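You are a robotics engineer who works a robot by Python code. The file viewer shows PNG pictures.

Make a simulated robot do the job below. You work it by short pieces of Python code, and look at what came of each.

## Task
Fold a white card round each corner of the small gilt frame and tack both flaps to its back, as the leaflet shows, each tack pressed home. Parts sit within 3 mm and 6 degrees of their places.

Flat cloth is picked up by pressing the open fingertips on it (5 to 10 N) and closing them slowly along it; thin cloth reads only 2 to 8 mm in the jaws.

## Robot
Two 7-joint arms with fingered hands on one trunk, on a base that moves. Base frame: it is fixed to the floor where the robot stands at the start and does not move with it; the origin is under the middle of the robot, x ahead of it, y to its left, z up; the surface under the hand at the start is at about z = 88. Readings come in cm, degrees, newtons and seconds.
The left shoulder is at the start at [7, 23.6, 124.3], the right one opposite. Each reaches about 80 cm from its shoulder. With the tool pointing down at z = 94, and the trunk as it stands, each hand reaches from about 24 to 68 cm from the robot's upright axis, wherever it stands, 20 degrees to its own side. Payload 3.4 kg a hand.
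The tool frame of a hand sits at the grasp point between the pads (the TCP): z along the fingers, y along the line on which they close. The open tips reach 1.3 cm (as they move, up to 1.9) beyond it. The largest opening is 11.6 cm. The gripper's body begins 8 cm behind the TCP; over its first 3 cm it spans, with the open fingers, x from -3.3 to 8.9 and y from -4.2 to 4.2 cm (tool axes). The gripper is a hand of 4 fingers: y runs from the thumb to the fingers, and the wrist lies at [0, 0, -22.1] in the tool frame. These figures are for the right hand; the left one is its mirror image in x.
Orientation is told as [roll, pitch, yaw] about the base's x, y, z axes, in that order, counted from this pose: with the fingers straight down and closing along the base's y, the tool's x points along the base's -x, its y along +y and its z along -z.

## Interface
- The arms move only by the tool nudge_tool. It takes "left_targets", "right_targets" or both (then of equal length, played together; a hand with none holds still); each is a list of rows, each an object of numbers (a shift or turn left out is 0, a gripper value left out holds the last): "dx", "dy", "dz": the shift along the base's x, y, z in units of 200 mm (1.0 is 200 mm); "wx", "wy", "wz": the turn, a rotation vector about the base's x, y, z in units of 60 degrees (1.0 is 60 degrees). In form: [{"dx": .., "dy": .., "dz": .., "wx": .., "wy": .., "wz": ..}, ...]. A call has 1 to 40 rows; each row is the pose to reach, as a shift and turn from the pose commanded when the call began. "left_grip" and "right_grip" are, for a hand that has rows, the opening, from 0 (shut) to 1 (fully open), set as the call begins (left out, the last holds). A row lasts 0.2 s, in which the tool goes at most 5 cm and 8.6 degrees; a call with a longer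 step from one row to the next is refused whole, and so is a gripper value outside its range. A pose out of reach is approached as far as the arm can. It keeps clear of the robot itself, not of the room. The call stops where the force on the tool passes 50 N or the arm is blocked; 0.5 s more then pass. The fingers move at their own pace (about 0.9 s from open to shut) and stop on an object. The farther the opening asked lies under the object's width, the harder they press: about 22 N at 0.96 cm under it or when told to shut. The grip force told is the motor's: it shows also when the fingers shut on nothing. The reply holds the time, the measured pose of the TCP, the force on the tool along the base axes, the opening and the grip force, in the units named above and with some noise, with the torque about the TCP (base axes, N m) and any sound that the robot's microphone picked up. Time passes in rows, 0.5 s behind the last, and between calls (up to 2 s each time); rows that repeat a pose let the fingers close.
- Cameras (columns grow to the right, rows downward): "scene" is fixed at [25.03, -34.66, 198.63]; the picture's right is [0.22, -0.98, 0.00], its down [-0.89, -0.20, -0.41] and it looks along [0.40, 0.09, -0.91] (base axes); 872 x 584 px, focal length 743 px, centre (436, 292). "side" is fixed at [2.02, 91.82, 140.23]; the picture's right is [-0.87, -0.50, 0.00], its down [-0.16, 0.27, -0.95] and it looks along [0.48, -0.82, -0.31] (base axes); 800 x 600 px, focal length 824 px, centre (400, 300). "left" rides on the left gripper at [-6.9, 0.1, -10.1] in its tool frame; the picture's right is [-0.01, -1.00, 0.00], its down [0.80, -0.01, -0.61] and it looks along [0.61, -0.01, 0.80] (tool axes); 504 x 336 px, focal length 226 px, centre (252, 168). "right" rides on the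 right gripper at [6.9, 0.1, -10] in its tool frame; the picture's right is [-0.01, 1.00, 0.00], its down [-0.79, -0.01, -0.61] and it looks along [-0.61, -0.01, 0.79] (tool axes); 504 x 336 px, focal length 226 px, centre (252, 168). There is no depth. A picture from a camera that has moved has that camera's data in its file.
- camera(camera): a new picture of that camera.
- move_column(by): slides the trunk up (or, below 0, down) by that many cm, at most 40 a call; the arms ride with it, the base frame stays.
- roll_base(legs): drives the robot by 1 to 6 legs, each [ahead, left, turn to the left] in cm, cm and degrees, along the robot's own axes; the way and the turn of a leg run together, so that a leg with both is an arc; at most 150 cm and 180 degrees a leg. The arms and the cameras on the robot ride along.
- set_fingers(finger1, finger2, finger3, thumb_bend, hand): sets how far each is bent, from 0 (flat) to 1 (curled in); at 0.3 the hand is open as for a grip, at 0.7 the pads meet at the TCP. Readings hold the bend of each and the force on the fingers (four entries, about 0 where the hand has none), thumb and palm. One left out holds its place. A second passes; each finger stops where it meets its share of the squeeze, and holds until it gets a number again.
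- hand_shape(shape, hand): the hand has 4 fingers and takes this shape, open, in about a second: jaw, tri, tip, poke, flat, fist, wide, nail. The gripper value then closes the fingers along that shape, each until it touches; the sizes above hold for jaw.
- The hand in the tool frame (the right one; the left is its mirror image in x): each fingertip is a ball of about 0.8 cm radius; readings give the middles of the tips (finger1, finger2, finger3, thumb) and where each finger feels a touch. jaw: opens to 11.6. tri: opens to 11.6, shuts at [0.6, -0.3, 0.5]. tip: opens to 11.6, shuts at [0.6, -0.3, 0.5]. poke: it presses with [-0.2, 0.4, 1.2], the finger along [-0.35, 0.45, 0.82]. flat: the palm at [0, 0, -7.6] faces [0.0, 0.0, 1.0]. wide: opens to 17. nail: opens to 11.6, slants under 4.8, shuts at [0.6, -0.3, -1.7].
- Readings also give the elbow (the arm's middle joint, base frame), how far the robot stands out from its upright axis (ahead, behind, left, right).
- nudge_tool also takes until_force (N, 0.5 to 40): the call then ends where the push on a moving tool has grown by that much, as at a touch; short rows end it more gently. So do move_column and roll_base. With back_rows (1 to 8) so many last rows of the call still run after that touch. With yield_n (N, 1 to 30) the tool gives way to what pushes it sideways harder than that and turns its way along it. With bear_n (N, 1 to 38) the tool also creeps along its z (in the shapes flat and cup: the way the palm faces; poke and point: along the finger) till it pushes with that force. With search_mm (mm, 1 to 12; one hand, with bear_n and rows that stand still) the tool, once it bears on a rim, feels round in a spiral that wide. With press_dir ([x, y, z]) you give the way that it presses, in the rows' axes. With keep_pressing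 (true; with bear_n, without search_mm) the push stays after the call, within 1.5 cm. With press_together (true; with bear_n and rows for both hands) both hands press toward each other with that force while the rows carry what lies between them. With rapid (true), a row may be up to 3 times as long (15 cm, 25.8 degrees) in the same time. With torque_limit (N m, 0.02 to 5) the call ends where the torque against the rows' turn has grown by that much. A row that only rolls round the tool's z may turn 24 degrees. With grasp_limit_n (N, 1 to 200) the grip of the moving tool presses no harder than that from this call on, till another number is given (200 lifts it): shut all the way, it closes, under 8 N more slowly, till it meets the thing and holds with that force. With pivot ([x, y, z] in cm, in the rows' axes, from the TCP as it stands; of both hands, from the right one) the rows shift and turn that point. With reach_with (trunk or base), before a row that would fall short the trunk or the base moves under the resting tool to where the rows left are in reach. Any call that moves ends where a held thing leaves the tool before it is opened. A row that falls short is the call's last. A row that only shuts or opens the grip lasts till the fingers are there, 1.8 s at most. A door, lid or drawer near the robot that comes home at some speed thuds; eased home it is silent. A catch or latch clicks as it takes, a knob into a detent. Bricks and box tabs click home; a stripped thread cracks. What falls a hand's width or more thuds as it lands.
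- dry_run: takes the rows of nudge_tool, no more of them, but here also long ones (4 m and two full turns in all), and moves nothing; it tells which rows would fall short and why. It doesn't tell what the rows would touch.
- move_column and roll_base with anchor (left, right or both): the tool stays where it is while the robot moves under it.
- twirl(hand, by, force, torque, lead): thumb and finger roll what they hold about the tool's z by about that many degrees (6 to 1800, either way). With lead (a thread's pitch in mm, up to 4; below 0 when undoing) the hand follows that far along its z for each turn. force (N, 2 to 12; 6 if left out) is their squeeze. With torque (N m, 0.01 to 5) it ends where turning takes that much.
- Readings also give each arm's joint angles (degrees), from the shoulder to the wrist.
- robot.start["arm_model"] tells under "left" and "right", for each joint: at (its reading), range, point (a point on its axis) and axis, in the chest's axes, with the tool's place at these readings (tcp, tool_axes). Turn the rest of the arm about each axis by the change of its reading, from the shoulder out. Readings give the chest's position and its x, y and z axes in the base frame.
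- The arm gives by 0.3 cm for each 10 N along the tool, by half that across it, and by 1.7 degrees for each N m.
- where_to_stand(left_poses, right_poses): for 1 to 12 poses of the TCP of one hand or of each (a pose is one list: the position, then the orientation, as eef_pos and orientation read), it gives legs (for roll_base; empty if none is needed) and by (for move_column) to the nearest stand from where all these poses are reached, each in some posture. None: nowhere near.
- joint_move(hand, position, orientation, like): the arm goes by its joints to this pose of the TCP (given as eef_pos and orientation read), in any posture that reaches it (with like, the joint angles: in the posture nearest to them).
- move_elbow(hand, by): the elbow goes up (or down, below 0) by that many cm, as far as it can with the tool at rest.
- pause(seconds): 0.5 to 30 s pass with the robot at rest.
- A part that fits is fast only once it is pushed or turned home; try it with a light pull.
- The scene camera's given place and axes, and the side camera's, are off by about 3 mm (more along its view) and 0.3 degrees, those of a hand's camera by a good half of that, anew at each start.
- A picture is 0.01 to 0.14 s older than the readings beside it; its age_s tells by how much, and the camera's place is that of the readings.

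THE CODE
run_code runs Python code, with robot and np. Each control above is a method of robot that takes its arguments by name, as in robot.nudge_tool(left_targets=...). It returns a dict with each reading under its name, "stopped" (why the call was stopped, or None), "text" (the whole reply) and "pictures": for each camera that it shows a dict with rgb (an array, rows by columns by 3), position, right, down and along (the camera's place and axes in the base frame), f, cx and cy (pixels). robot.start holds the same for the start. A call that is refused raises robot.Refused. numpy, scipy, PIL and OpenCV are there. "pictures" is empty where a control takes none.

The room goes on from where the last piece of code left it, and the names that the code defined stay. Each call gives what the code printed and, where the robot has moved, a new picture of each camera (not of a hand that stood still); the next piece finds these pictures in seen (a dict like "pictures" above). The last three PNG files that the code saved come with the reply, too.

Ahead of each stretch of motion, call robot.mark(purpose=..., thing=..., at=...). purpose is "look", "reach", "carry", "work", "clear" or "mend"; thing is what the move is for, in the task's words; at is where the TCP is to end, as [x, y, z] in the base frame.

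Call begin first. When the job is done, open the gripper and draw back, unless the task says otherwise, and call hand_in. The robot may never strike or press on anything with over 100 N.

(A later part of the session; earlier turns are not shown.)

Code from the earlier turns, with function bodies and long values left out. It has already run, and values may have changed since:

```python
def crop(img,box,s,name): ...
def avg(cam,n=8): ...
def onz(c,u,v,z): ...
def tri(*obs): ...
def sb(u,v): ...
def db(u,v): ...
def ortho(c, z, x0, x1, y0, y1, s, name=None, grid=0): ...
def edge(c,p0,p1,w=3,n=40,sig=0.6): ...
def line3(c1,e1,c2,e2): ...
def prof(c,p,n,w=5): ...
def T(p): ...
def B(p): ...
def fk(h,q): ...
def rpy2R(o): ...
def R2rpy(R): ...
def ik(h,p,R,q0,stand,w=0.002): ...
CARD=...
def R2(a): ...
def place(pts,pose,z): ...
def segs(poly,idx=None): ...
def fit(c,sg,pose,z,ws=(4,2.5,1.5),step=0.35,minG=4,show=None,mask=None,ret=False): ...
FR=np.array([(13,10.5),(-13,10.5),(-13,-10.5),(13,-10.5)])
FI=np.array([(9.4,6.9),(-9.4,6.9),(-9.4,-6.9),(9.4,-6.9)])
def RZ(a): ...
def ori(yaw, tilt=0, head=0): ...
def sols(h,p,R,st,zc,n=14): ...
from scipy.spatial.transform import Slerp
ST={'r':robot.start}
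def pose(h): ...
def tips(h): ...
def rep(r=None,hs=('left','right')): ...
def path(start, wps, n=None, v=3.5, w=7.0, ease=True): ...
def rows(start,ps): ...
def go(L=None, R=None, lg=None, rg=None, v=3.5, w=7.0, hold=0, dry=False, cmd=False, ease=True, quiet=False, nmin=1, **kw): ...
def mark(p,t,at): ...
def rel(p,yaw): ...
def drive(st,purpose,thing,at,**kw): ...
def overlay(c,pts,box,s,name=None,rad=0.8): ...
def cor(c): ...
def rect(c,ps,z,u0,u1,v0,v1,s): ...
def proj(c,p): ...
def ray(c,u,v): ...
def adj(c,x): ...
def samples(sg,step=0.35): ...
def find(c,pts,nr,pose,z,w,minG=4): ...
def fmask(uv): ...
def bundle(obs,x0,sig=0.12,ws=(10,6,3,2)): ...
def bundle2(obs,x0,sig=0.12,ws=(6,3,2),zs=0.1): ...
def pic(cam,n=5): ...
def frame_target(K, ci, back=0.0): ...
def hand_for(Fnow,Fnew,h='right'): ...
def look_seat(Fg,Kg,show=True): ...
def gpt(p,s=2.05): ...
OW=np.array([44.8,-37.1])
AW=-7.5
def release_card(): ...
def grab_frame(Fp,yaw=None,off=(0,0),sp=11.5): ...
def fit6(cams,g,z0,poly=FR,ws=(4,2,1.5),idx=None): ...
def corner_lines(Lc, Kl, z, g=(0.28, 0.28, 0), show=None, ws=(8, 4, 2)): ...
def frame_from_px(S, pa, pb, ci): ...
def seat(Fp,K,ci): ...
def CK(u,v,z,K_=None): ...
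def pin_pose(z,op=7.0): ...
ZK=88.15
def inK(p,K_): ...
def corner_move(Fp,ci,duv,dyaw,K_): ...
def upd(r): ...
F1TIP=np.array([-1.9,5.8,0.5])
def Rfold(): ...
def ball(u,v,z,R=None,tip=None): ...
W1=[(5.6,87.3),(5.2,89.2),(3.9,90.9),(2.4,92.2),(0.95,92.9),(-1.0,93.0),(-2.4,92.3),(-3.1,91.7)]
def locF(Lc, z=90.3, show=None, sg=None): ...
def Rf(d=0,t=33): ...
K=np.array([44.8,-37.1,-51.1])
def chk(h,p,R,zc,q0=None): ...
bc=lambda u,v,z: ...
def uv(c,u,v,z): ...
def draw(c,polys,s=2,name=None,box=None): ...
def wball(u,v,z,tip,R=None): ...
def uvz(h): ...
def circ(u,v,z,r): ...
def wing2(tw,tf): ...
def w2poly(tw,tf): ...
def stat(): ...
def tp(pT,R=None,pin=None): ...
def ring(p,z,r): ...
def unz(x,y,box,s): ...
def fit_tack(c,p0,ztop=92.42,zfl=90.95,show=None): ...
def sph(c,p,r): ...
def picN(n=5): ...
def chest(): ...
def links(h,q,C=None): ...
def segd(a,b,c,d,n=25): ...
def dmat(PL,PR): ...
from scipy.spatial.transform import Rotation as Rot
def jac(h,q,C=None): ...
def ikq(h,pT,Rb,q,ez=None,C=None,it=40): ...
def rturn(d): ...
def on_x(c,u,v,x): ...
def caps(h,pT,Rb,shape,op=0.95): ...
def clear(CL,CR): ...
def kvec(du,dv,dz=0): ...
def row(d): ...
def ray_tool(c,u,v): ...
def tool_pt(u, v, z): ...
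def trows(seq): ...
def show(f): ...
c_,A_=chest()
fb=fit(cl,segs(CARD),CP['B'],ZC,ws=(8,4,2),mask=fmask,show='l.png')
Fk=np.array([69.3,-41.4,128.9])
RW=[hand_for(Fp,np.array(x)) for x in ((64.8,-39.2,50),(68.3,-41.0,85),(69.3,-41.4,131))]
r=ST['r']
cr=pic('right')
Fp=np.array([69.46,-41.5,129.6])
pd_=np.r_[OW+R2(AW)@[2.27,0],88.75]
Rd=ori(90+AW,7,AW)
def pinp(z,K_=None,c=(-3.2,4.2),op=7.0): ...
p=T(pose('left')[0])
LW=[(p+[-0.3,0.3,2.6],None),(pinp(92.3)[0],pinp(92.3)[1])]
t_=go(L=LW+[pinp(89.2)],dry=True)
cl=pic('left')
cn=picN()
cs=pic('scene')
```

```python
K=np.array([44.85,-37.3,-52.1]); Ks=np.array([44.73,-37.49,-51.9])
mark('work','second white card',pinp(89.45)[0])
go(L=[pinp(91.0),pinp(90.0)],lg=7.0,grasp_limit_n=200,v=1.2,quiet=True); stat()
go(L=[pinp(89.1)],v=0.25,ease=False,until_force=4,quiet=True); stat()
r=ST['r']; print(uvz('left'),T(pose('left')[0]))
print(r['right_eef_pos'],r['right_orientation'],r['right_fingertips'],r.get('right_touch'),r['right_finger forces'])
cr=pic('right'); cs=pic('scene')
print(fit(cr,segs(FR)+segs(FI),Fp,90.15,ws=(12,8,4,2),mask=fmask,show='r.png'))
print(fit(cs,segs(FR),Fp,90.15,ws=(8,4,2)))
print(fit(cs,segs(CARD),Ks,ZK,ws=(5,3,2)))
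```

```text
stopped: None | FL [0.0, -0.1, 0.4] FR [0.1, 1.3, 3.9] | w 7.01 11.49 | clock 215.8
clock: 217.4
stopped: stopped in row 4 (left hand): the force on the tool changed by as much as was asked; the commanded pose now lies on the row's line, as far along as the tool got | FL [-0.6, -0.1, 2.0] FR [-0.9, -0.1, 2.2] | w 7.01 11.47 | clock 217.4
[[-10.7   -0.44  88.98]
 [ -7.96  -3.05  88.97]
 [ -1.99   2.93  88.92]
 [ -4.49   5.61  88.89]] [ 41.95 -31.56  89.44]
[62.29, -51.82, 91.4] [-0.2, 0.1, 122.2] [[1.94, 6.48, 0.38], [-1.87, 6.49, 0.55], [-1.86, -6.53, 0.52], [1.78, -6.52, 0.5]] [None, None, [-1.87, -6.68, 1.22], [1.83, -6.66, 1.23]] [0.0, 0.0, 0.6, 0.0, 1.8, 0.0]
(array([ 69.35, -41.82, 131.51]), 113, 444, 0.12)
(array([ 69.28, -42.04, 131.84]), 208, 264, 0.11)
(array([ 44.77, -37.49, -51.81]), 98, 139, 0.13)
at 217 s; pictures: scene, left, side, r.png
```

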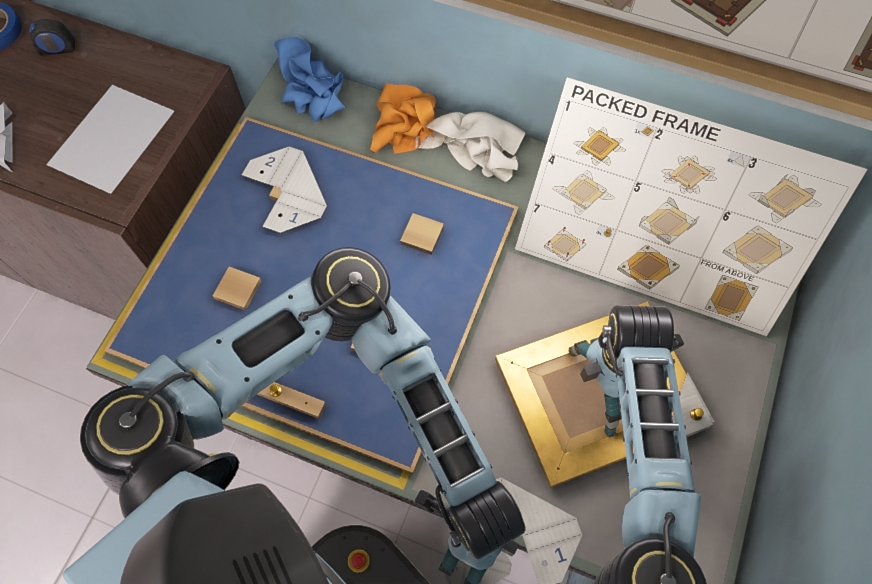

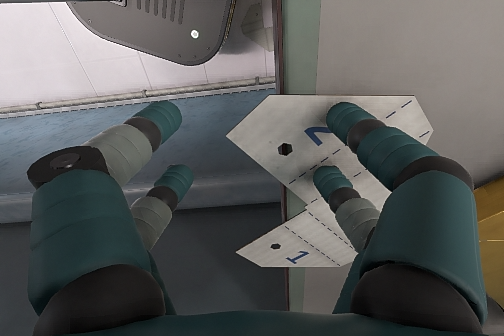

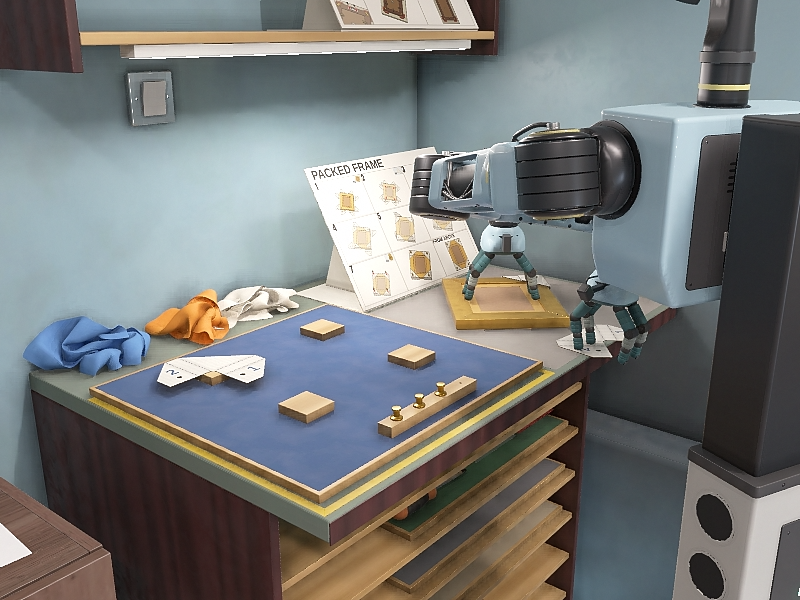

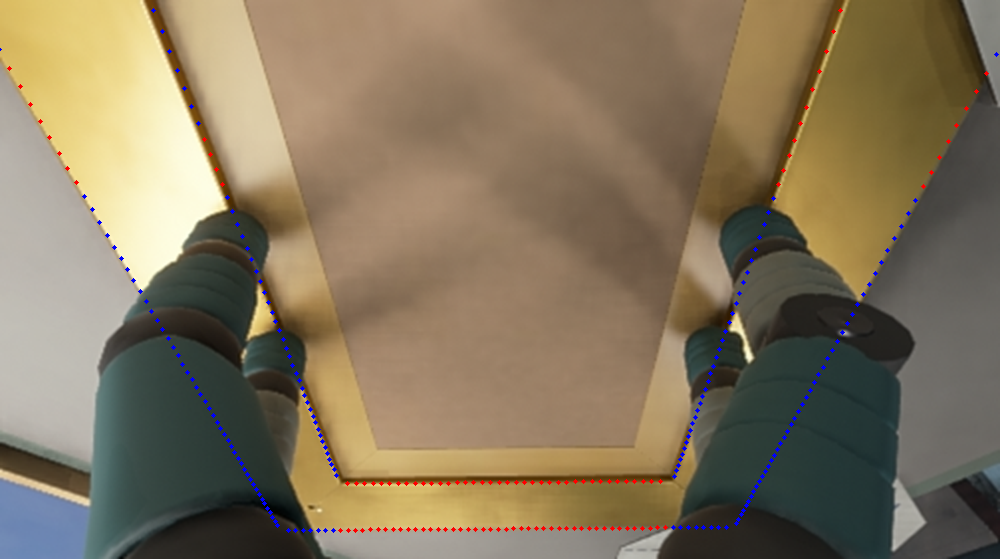

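```python
Fr=np.array([69.35,-41.85,131.55]); Fs=np.array([69.28,-42.04,131.84]); Ks=np.array([44.76,-37.49,-51.85])
def seat_fingers(Fr,z=90.9):
    for _ in range(2):
        go(R=[(np.r_[Fr[:2],91.35],ori(Fr[2])),(np.r_[Fr[:2],z],ori(Fr[2]))],rg=10.3,v=0.3,ease=False,nmin=3,quiet=True); stat()
        if ST['r']['stopped'] is None: break
def hop(Fs,Ft,lift=1.2,tilt=1.0):
    p0,R0_=pose('right'); p1,R1_=hand_for(Fs,Ft); p0=T(p0); p1=np.array(p1); p1[2]=p0[2]
    S_l=Slerp([0,1],Rot.from_matrix([R0_,R1_])); ax=B([0,1.,0])
    out=[]
    for s,h,t in ((0,.45,.4),(0.02,1,1),(.16,1,1),(.45,1,1),(.78,1,1),(.96,1,1),(1,.7,.6),(1,.25,.2),(1,-0.05,0)):
        d=B(p1-p0)*s+[0,0,lift*h]; w=(Rot.from_rotvec(ax*np.radians(tilt*t))*S_l(s)*Rot.from_matrix(R0_).inv()).as_rotvec(degrees=True)/60
        out.append({**row(d),'wx':float(w[0]),'wy':float(w[1]),'wz':float(w[2])})
    return out,p1
from scipy.spatial.transform import Slerp
print((Rot.from_rotvec(B([0,1.,0])*np.radians(1)).as_matrix()@B([-16.,0,0]))[2])
mark('mend','gilt frame',np.r_[Fr[:2],90.9])
seat_fingers(Fr)
print(T(pose('right')[0]),ST['r']['right_fingertips'],ST['r'].get('right_touch'))
cr=pic('right'); cs=pic('scene')
print(fit(cr,segs(FR)+segs(FI),Fp,90.15,ws=(12,8,4,2),mask=fmask))
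print(fit(cs,segs(FR),Fs,90.15,ws=(8,4,2)))
Ft=frame_target(Ks,0,0.15); print(Ft)
rows_,p1=hop(Fs,Ft); print(p1,robot.dry_run(right_targets=rows_)['text'])
```

```text
0.27923850299653624
stopped: None | FL [-0.5, 0.2, 0.8] FR [0.7, 0.6, 4.5] | w 7.13 10.27 | clock 218.7
[ 69.33 -41.8   91.02] [[1.88, 5.93, 0.52], [-1.87, 6.04, 0.41], [-1.86, -5.86, 0.57], [1.79, -5.89, 0.5]] [[2.06, 6.1, 1.02], [-1.88, 6.01, 1.14], [-1.95, -5.89, 1.19], [1.76, -5.91, 1.18]]
(array([ 69.37, -41.72, 131.5 ]), 108, 444, 0.17)
(array([ 69.26, -42.05, 131.77]), 210, 264, 0.11)
[ 61.59 -41.29 128.15]
[ 61.65 -41.06  91.02] every row is in reach
right fingertips at the last pose, as now bent (base frame): [[50.4, -54.5, 90.3], [48.5, -51.2, 90.4], [58.9, -45.4, 90.3], [60.7, -48.6, 90.3]]
at 219 s; pictures: scene, right, side
```

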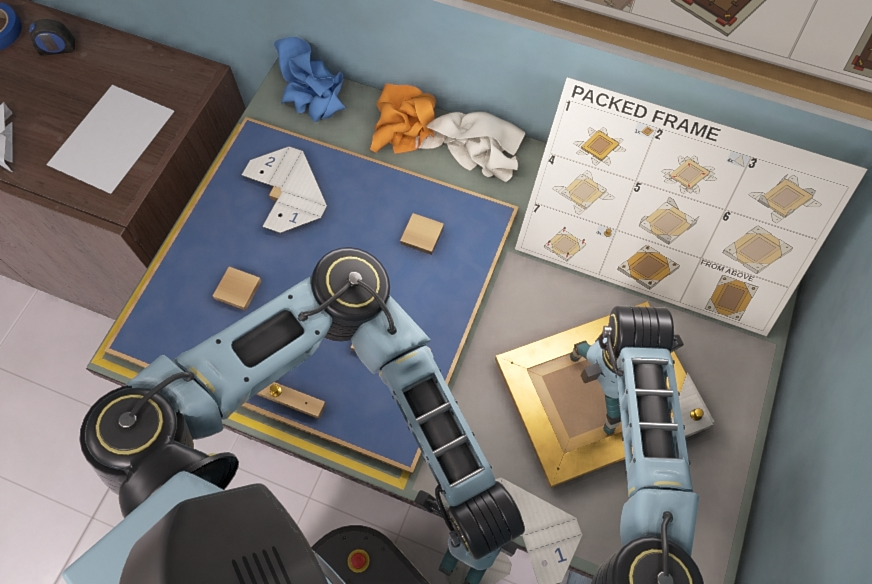

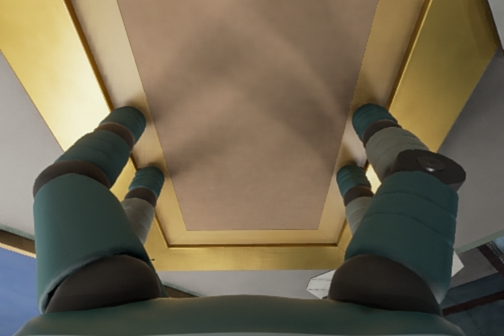

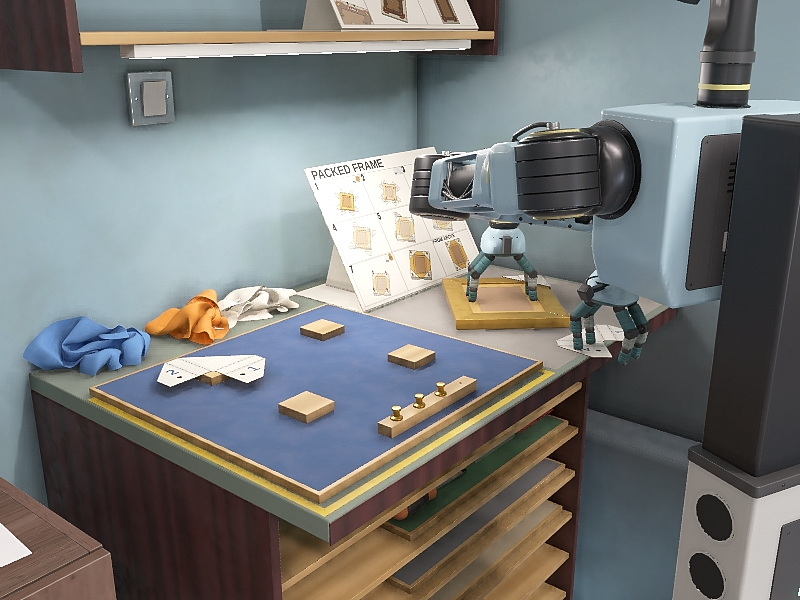

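```python
r=robot.nudge_tool(left_targets=[{}]*2,bear_n=6,keep_pressing=True); upd(r); stat()
mark('carry','gilt frame',p1)
r=robot.nudge_tool(right_targets=[{}],right_grip=11.5/11.6); upd(r); stat(); print(r['right_finger forces'])
r=robot.nudge_tool(right_targets=rows_); upd(r); stat()
print(r['right_eef_pos'],r['right_fingertips'],r.get('right_touch'),r['right_finger forces'],T(np.array(r['right_elbow'])))
cr=pic('right'); cs=pic('scene'); cl=pic('left')
Fr=fit(cr,segs(FR)+segs(FI),Ft,90.2,ws=(12,8,4,2),mask=fmask,show='r.png'); print(Fr)
Fs=fit(cs,segs(FR),Ft,90.2,ws=(8,4,2),show='s.png'); print(Fs, seat(Fs[0],Ks,0))
draw(cl,[],2,'l.png');
```

```text
stopped: None | FL [-0.2, -0.1, 3.7] FR [1.1, -0.5, 3.4] | w 6.82 10.27 | clock 219.6
left_still pressing with: 6
stopped: None | FL [-0.7, 1.3, 6.5] FR [-0.6, -1.9, 5.8] | w 7.02 11.62 | clock 221.5
left_still pressing with: 6
[8.0, 5.3, 4.8, 0.0, 8.8, 0.1]
stopped: None | FL [-1.3, 0.7, 7.8] FR [1.3, -1.8, 10.8] | w 7.06 11.48 | clock 223.9
left_still pressing with: 6
[54.67, -49.94, 91.26] [[1.85, 6.25, 0.63], [-1.91, 6.16, 0.63], [-1.88, -6.24, 0.63], [1.84, -6.2, 0.65]] [[2.11, 6.83, 1.02], [-1.62, 6.9, 0.98], [-2.08, -6.94, 0.92], [1.7, -6.91, 1.05]] [17.5, 15.8, 12.6, 0.0, 19.0, 0.0] [ 35.74 -55.79 118.51]
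(array([ 61.86, -41.11, 127.57]), 108, 444, 0.24)
(array([ 61.64, -41.31, 128.69]), 227, 264, 0.19) [0.53 0.29 0.54]
at 224 s; pictures: scene, right, side, r.png, s.png, l.png
```

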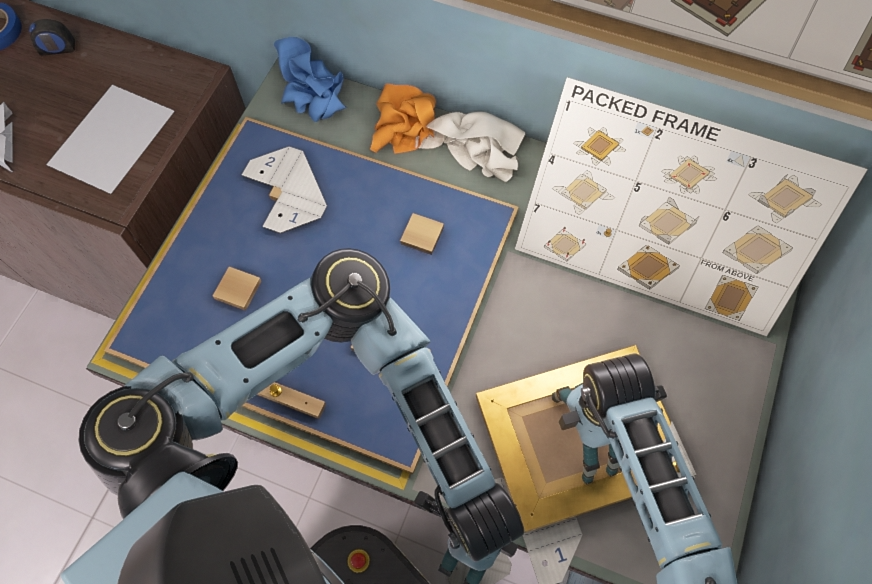

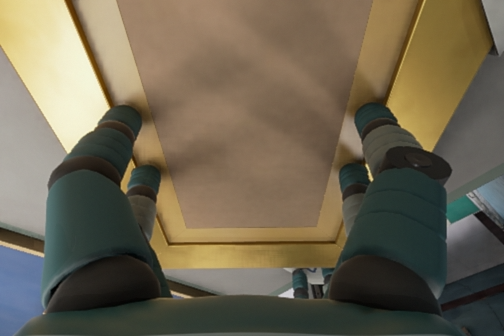

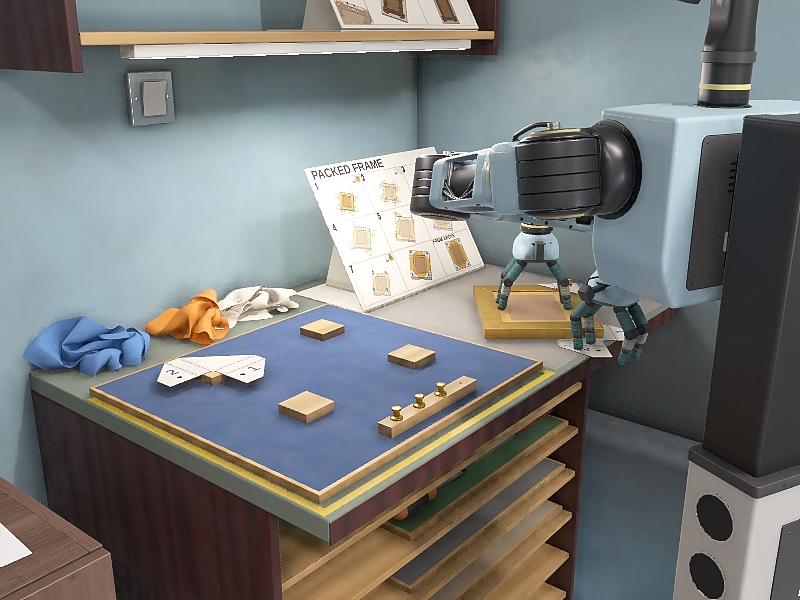

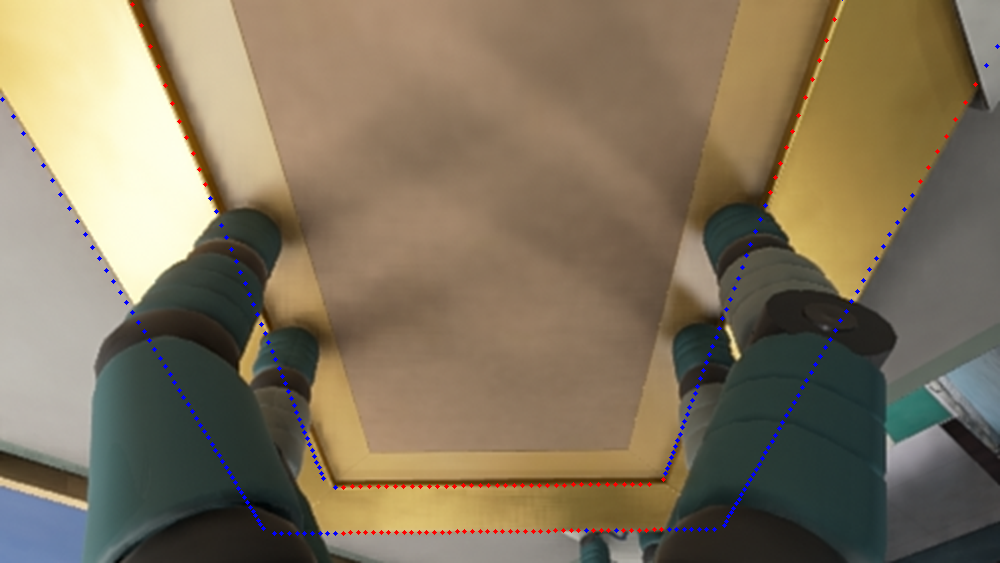

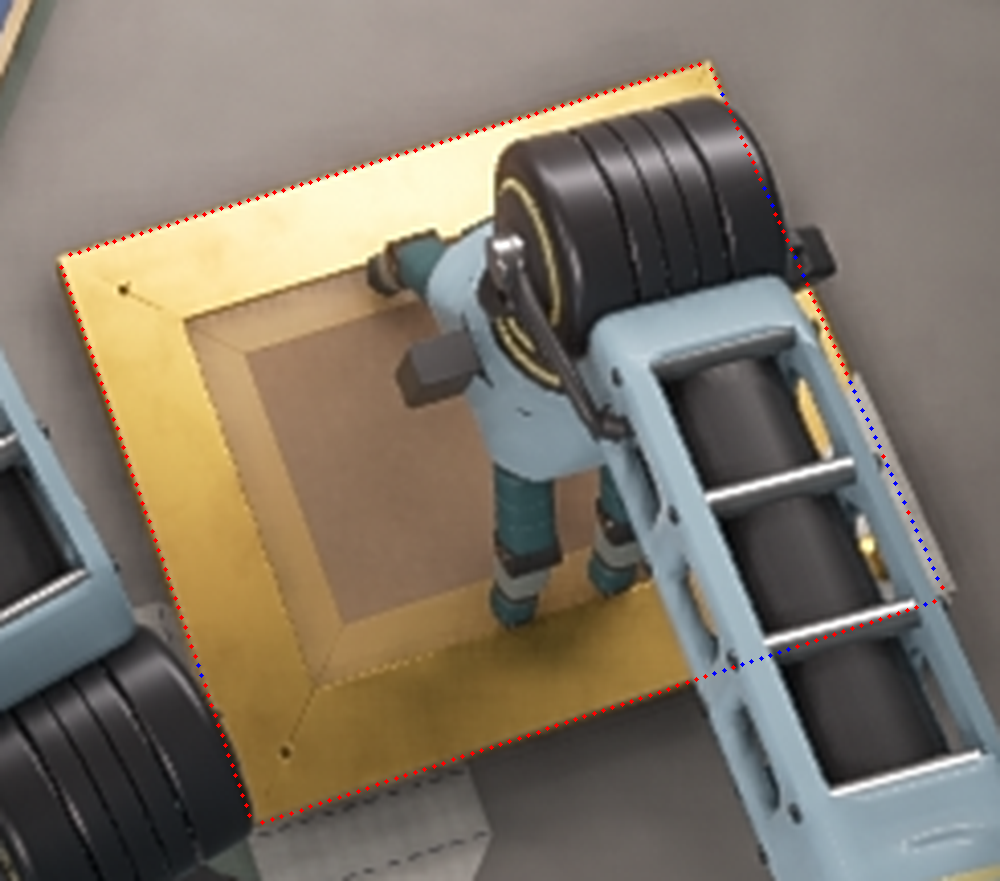

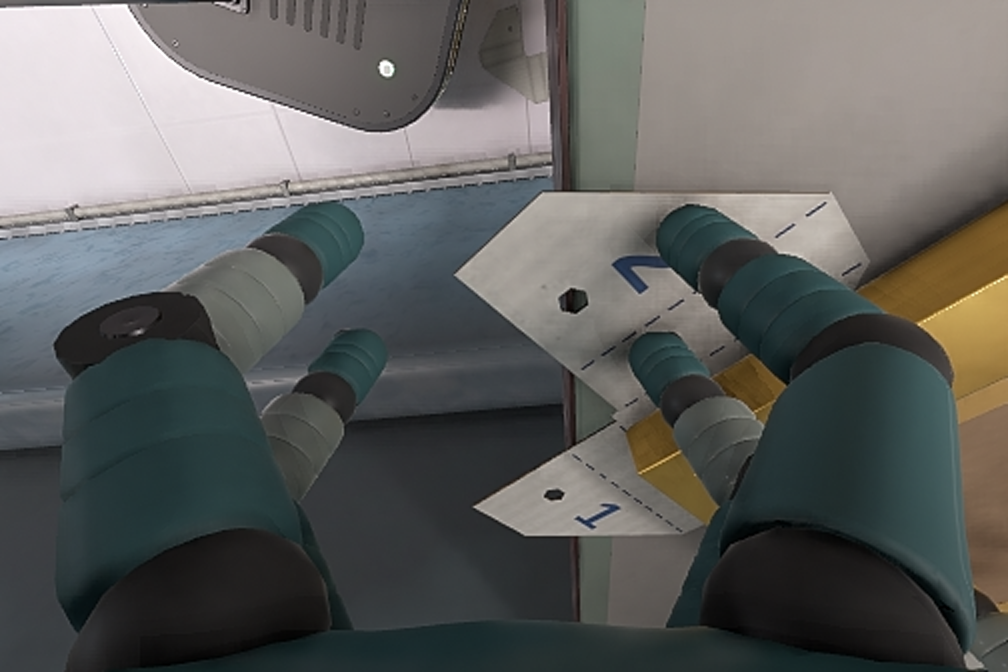

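```python
def seat_left(cl,K_,show='l.png',box=(270,80,470,280),zt=90.25):
    Kc=fit(cl,[s for s in segs(CARD)],K_,ZK,ws=(4,2),mask=fmask)[0]
    P=lambda u,v,z: CK(u,v,z,Kc)
    draw(cl,[([P(.28,14,ZK),P(.28,.28,ZK),P(.28,.28,zt),P(12,.28,zt)],(255,0,0)),([P(.28,14,zt),P(.28,.28,zt)],(255,0,0)),([P(*p,ZK) for p in list(CARD)+[CARD[0]]],(0,255,0))],5,show,box)
    return Kc
Kc=seat_left(cl,K); print(Kc)
draw(cl,[],16,'l2.png',(295,190,365,270));
```

```text
[ 44.97 -37.6  -52.25]
at 224 s; pictures: l.png, l2.png
```

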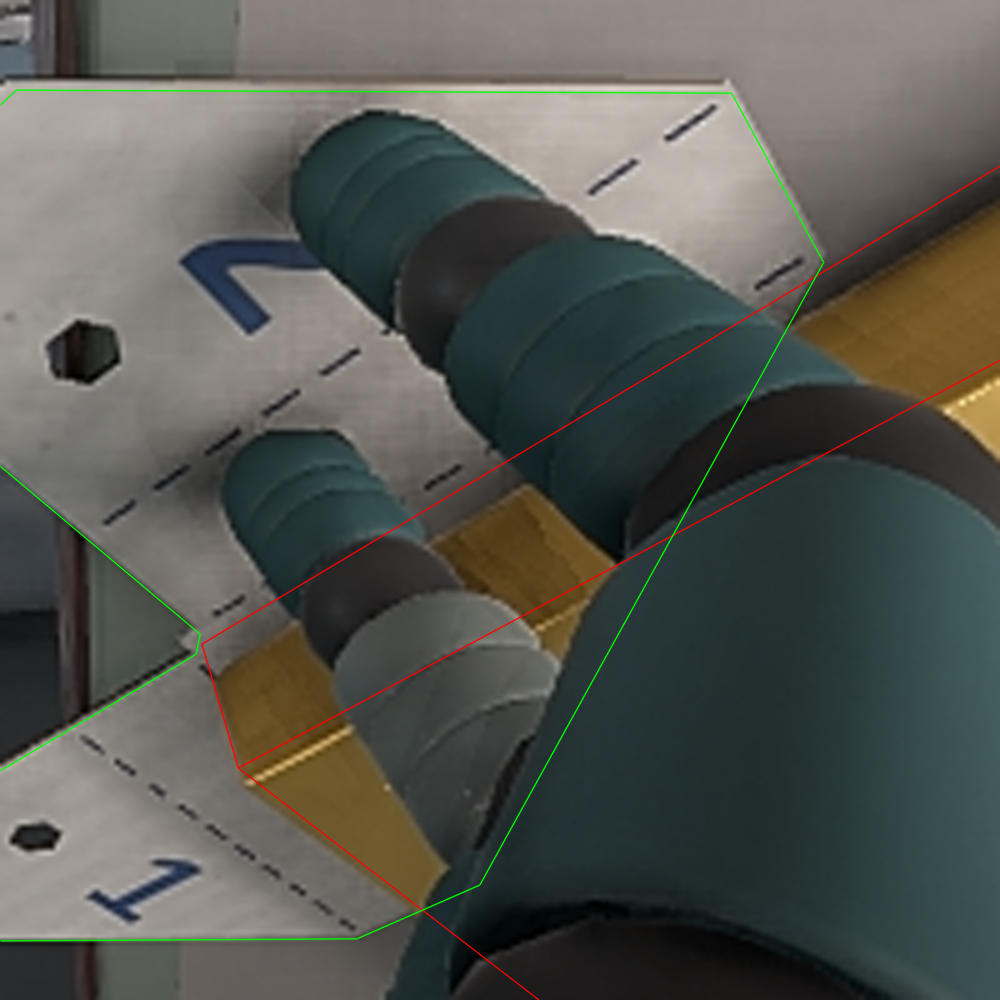

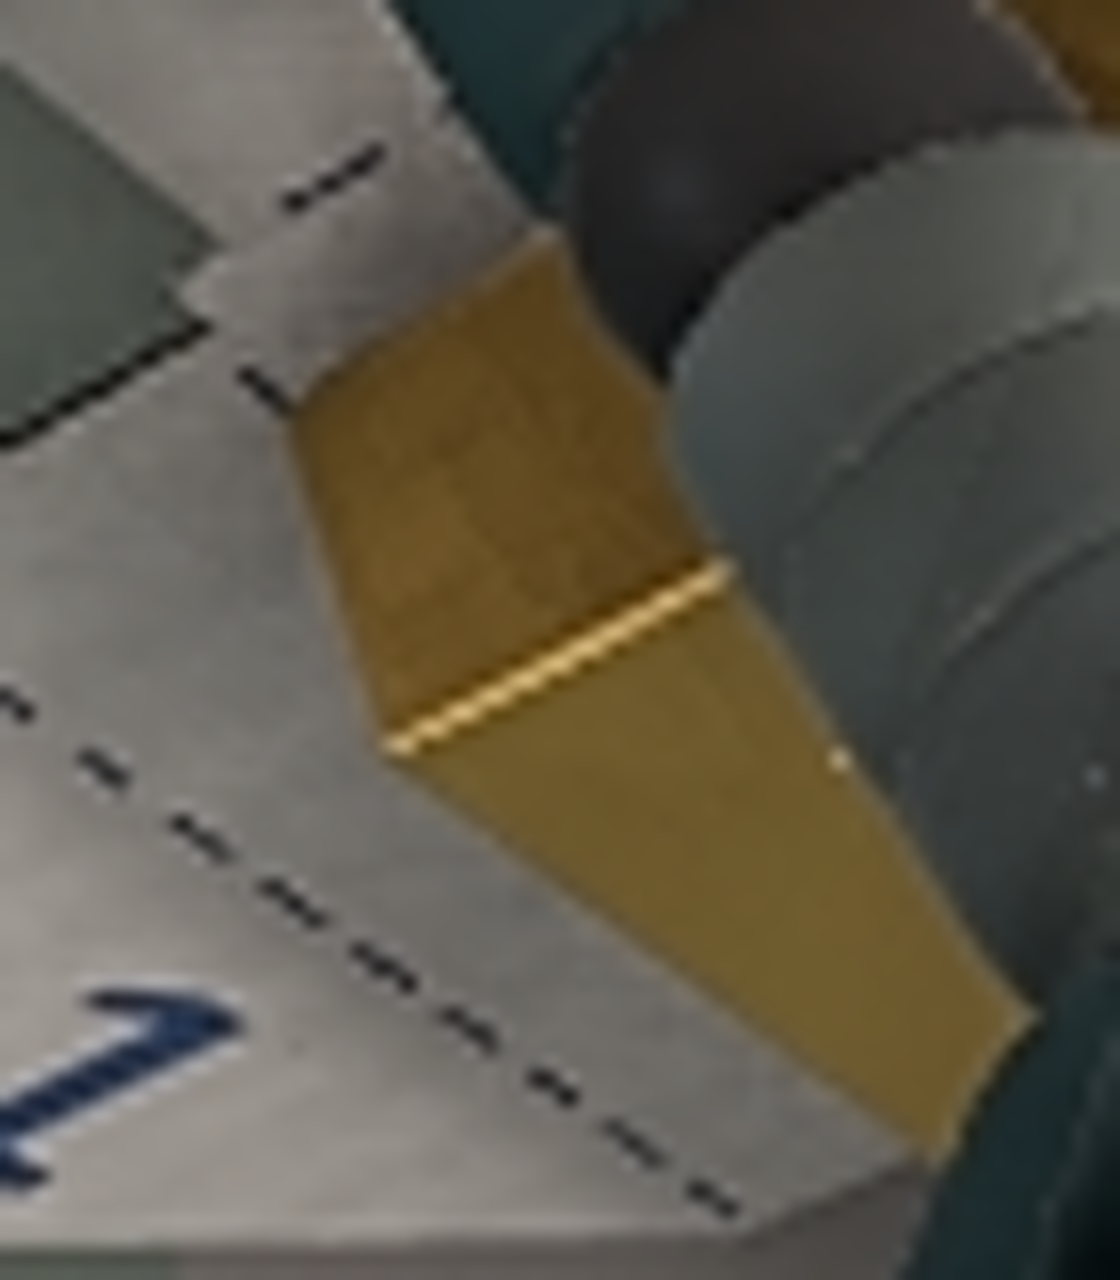

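```python
Kc=fit(cl,segs(CARD),np.array([44.9,-37.4,-52.2]),ZK,ws=(6,4,2),mask=fmask); print(Kc); Kc=Kc[0]
def kk(x,y,z,box=(295,190),s=16,c=None): return inK(onz(cl if c is None else c,*unz(x,y,box,s),z),Kc)[:2].round(2)
print('crease2',kk(285,208,ZK),kk(385,150,ZK),kk(757,288,ZK,(270,80),5),kk(802,260,ZK,(270,80),5))
print('crease1',kk(240,370,ZK),kk(290,412,ZK),'outer1',kk(80,755,ZK),kk(735,1212,ZK),'apex',kk(175,293,ZK))
print('bottom',kk(290,405,ZK),kk(545,232,ZK),kk(797,325,ZK,(270,80),5),kk(998,200,ZK,(270,80),5))
for z in (90.1,90.2,90.3): print(z,'top',kk(385,757,z),kk(930,1160,z),kk(725,570,z),kk(998,380,z,(270,80),5))
```

```text
(array([ 44.97, -37.55, -51.97]), 93, 139, 0.3)
crease2 [-0.03  0.72] [-0.01  1.22] [0.06 8.01] [0.05 8.49]
crease1 [ 0.67 -0.02] [ 1.06 -0.03] outer1 [ 2.39 -2.23] [ 8.39 -2.19] apex [0.06 0.07]
bottom [ 1.02 -0.  ] [0.9  1.43] [0.88 8.15] [ 0.79 10.23]
90.1 top [0.9  0.01] [5.2  0.04] [0.87 1.61] [0.81 8.85]
90.2 top [0.77 0.07] [5.02 0.1 ] [0.74 1.66] [0.68 8.81]
90.3 top [0.64 0.13] [4.84 0.16] [0.6 1.7] [0.55 8.78]
at 224 s; pictures: none, as the robot has not moved
```

```python
Fs=np.array([61.64,-41.31,128.69])
Fn=corner_move(Fs,0,(-0.35,0.03),-0.5,Ks); print(Fn,seat(Fn,Ks,0))
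tg=hand_for(Fs,Fn); p0,R0_=pose('right')
d=B(tg[0])-p0; d[2]=0; w=Rot.from_matrix(tg[1]@R0_.T).as_rotvec(degrees=True)/60
mark('carry','gilt frame',tg[0])
r=robot.nudge_tool(right_targets=[{**row(d*s),'wz':float(w[2]*s)} for s in (0.3,0.7,1)],bear_n=4); upd(r); stat()
print(r['right_fingertips'],r.get('right_touch'),r['right_finger forces'])
cs=pic('scene'); cl=pic('left')
Fs=fit(cs,segs(FR),Fn,90.2,ws=(4,2))[0]; print(Fs, seat(Fs,Ks,0))
draw(cl,[],16,'l2.png',(295,190,365,270));
```

```text
[ 61.42 -41.16 128.19] [0.18 0.32 0.04]
stopped: None | FL [-0.7, 1.1, 6.7] FR [0.8, -1.9, 4.0] | w 6.99 11.35 | clock 225.2
left_still pressing with: 6
[[1.89, 6.05, 0.65], [-1.85, 6.21, 0.47], [-1.88, -6.24, 0.63], [1.87, -6.18, 0.65]] [[2.13, 6.8, 0.96], [-1.65, 6.87, 1.05], [-2.11, -6.91, 1.0], [1.65, -6.88, 0.93]] [25.6, 15.6, 16.0, 0.1, 24.2, 0.0]
[ 61.5  -41.23 128.5 ] [0.35 0.28 0.35]
at 225 s; pictures: scene, side, l2.png
```

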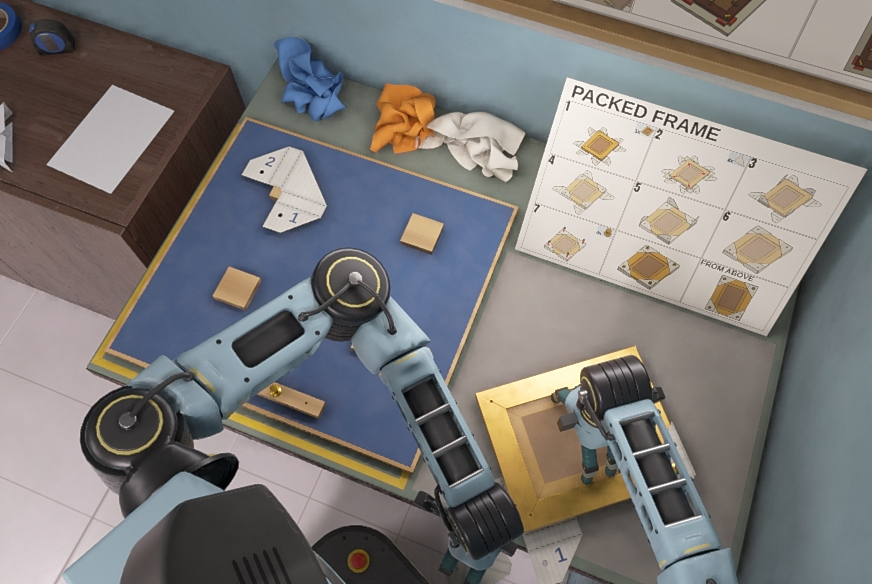

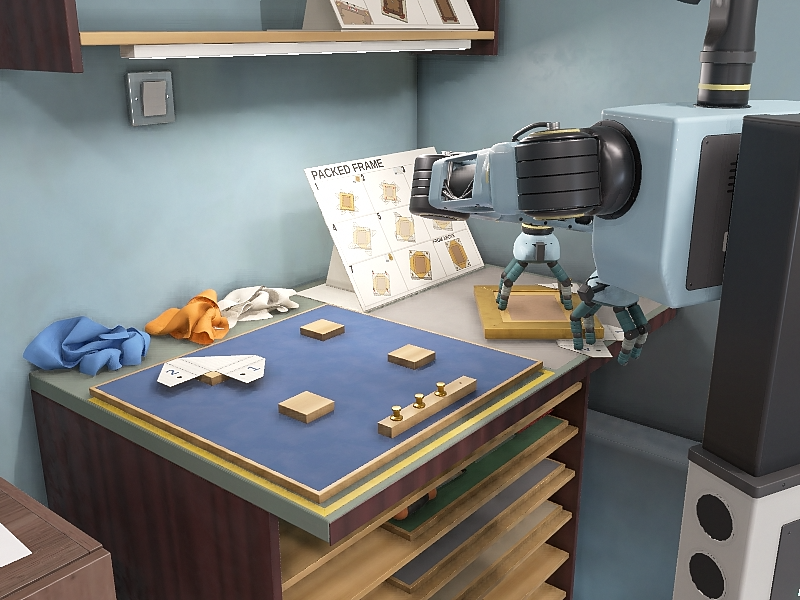

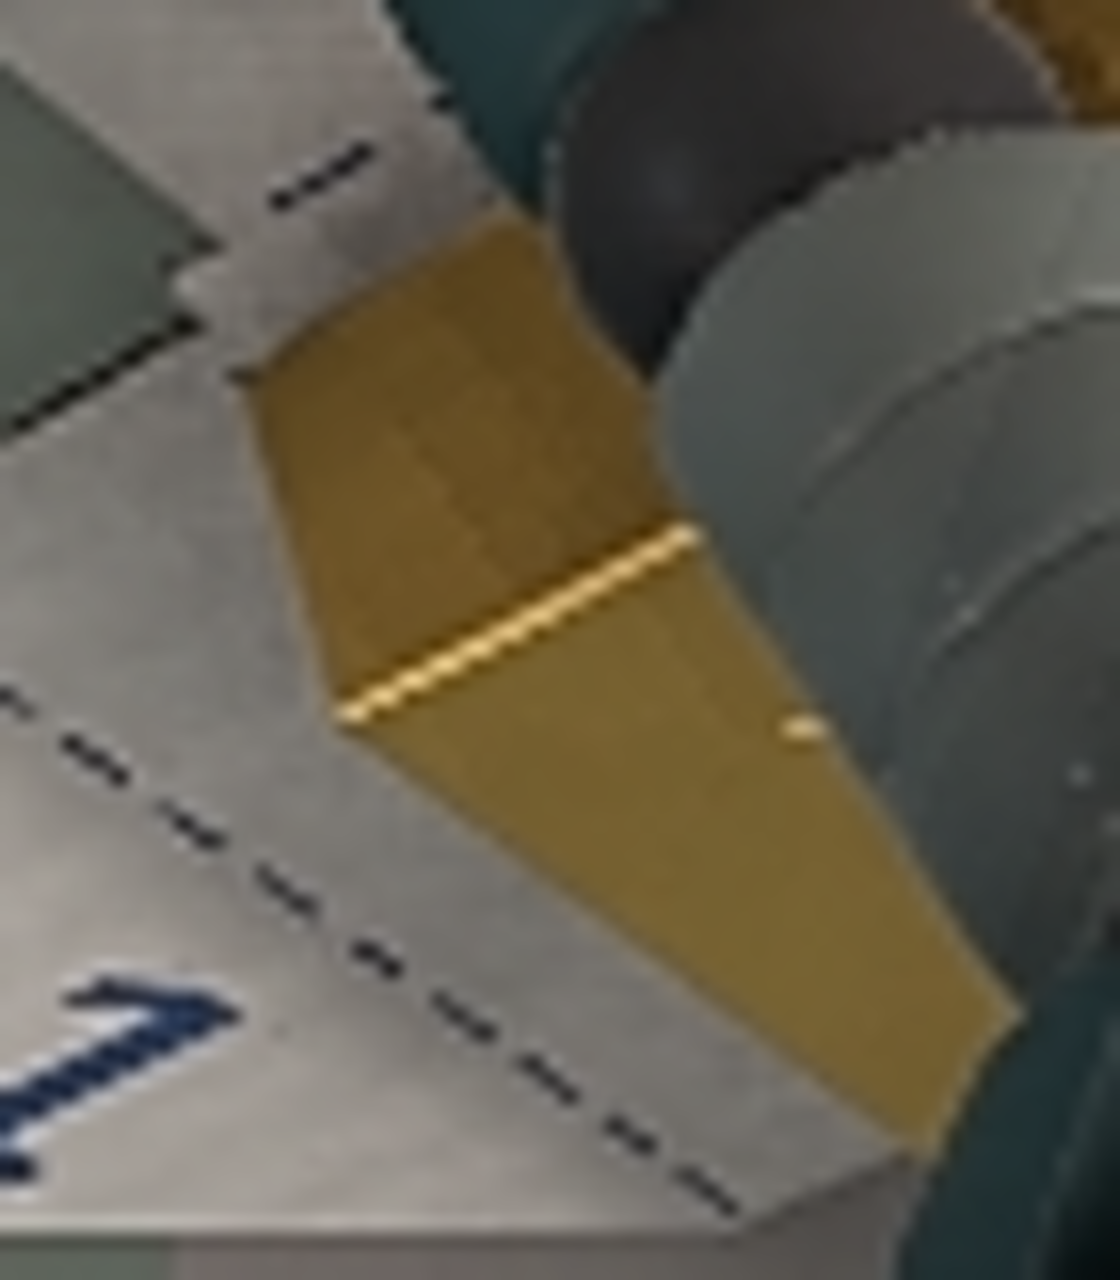

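```python
print('crease2',kk(272,205,ZK),kk(372,148,ZK),'crease1',kk(232,372,ZK),'outer1',kk(65,742,ZK),kk(733,1212,ZK),'apex',kk(168,288,ZK))
print('bottom',kk(243,378,ZK),kk(505,208,ZK))
for z in (90.1,90.2,90.3,90.4): print(z,'top',kk(335,724,z),kk(925,1160,z),kk(695,533,z))
cd=pic('side',10)
print(fit(cs,segs(CARD),Ks,ZK,ws=(3,2)))
draw(cs,[([CK(*p,ZK,Ks) for p in list(CARD)+[CARD[0]]],(0,255,0)),([CK(.28,12,90.2,Ks),CK(.28,.28,90.2,Ks),CK(12,.28,90.2,Ks)],(255,0,0))],10,'s.png',(490,475,600,584));
```

```text
crease2 [-0.07  0.74] [-0.05  1.24] crease1 [ 0.67 -0.  ] outer1 [ 2.26 -2.16] [ 8.35 -2.14] apex [0.03 0.12]
bottom [0.74 0.01] [0.66 1.43]
90.1 top [0.58 0.06] [5.14 0.09] [0.59 1.71]
90.2 top [0.45 0.12] [4.96 0.15] [0.46 1.75]
90.3 top [0.32 0.18] [4.78 0.22] [0.33 1.79]
90.4 top [0.2  0.24] [4.6  0.28] [0.2  1.84]
(array([ 44.8 , -37.53, -51.42]), 73, 139, 0.23)
at 225 s; pictures: s.png
```

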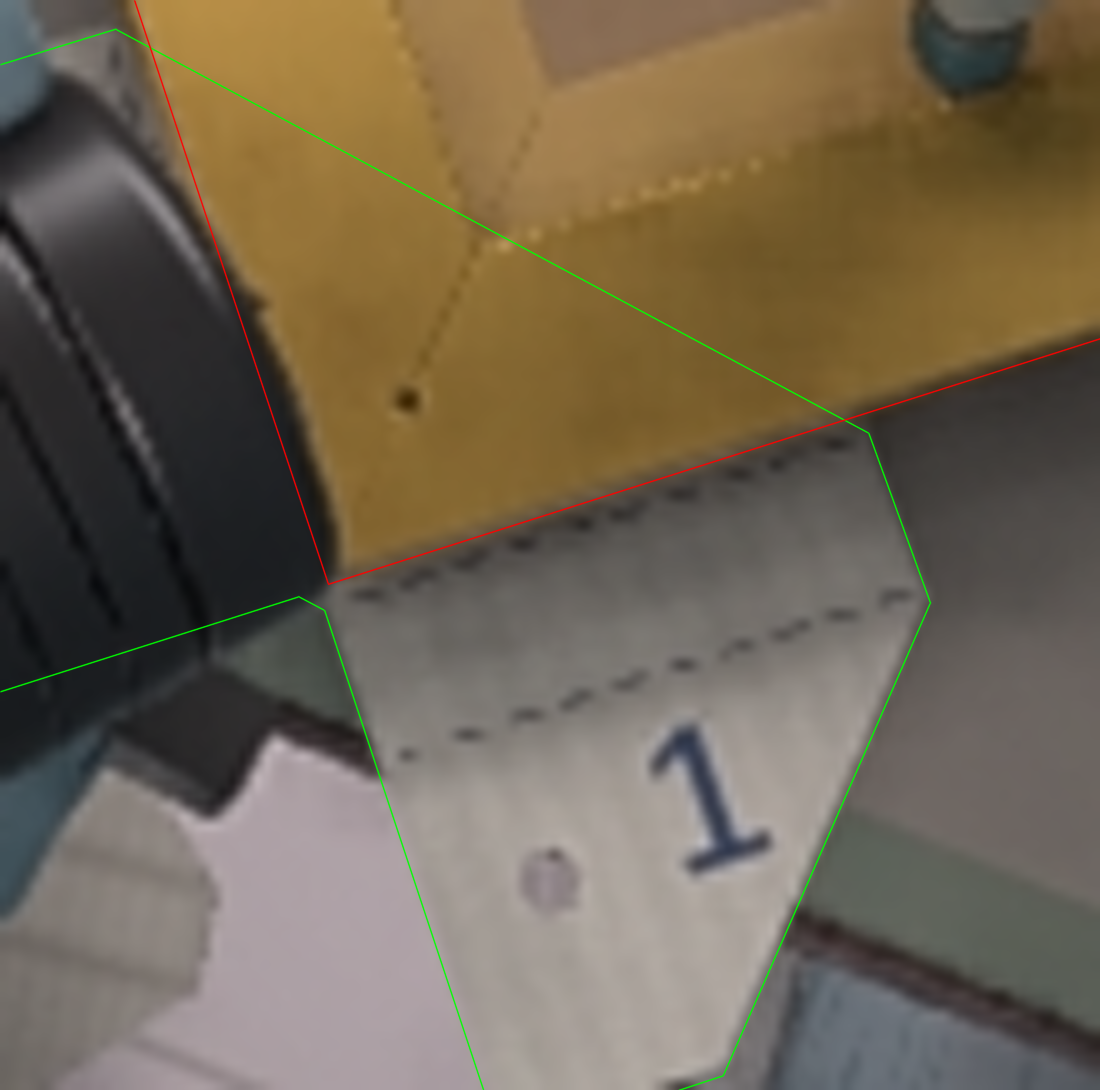

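```python
K=np.array([44.92,-37.45,-52.0])
Rfold=Rf(0,33); Rc=Rf(0,25)
print(ball(0.9,-5.6,85.25), np.abs(ball(0.9,-5.6,85.25)[1]-Rfold).max() if isinstance(ball(0.9,-5.6,85.25),tuple) else None)
c_,A_=chest(); C136=(np.array([c_[0],c_[1],135.6]),A_)
WG2=[(-8.7,1.7,88.5),(-7.3,1.7,85.5),(-7.1,0.9,86.9),(-6.5,0.7,88.8),(-5.4,0.7,90.55),(-4,0.7,92),(-2.3,0.7,92.9),(-0.2,0.7,93.1),(-2.5,0.7,94),(-4.6,0.7,96)]
WG1=[(-1.8,-5.6,88.0),(-1.8,-5.6,85.6),(0.9,-5.6,85.25)]+[(1.0,-v,z) for v,z in W1[:5]]
def fb(u,v,z,R=None,tip=None):
    R=Rfold if R is None else R; tip=F1TIP if tip is None else tip
    return T(B(CK(u,v,z))-R@np.array(tip)),R
for C,nm in ((None,'124'),(C136,'136')):
    q=np.array(ST['r']['left_joint angles'])
    for p in WG2+WG1:
        q,P_,e=ikq('left',*fb(*p),q,None,C); print(nm,p,q.round(),P_[3].round(),P_[5].round(),round(e,2))
```

```text
Traceback (most recent call last):
  File "code121", line 3, in <module>
    print(ball(0.9,-5.6,85.25), np.abs(ball(0.9,-5.6,85.25)[1]-Rfold).max() if isinstance(ball(0.9,-5.6,85.25),tuple) else None)
          ~~~~^^^^^^^^^^^^^^^^
  File "code54", line 6, in ball
    R=Rfold() if R is None else R;tip=F1TIP if tip is None else tip
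      ~~~~~^^
TypeError: 'numpy.ndarray' object is not callable
at 225 s; pictures: none, as the robot has not moved
```

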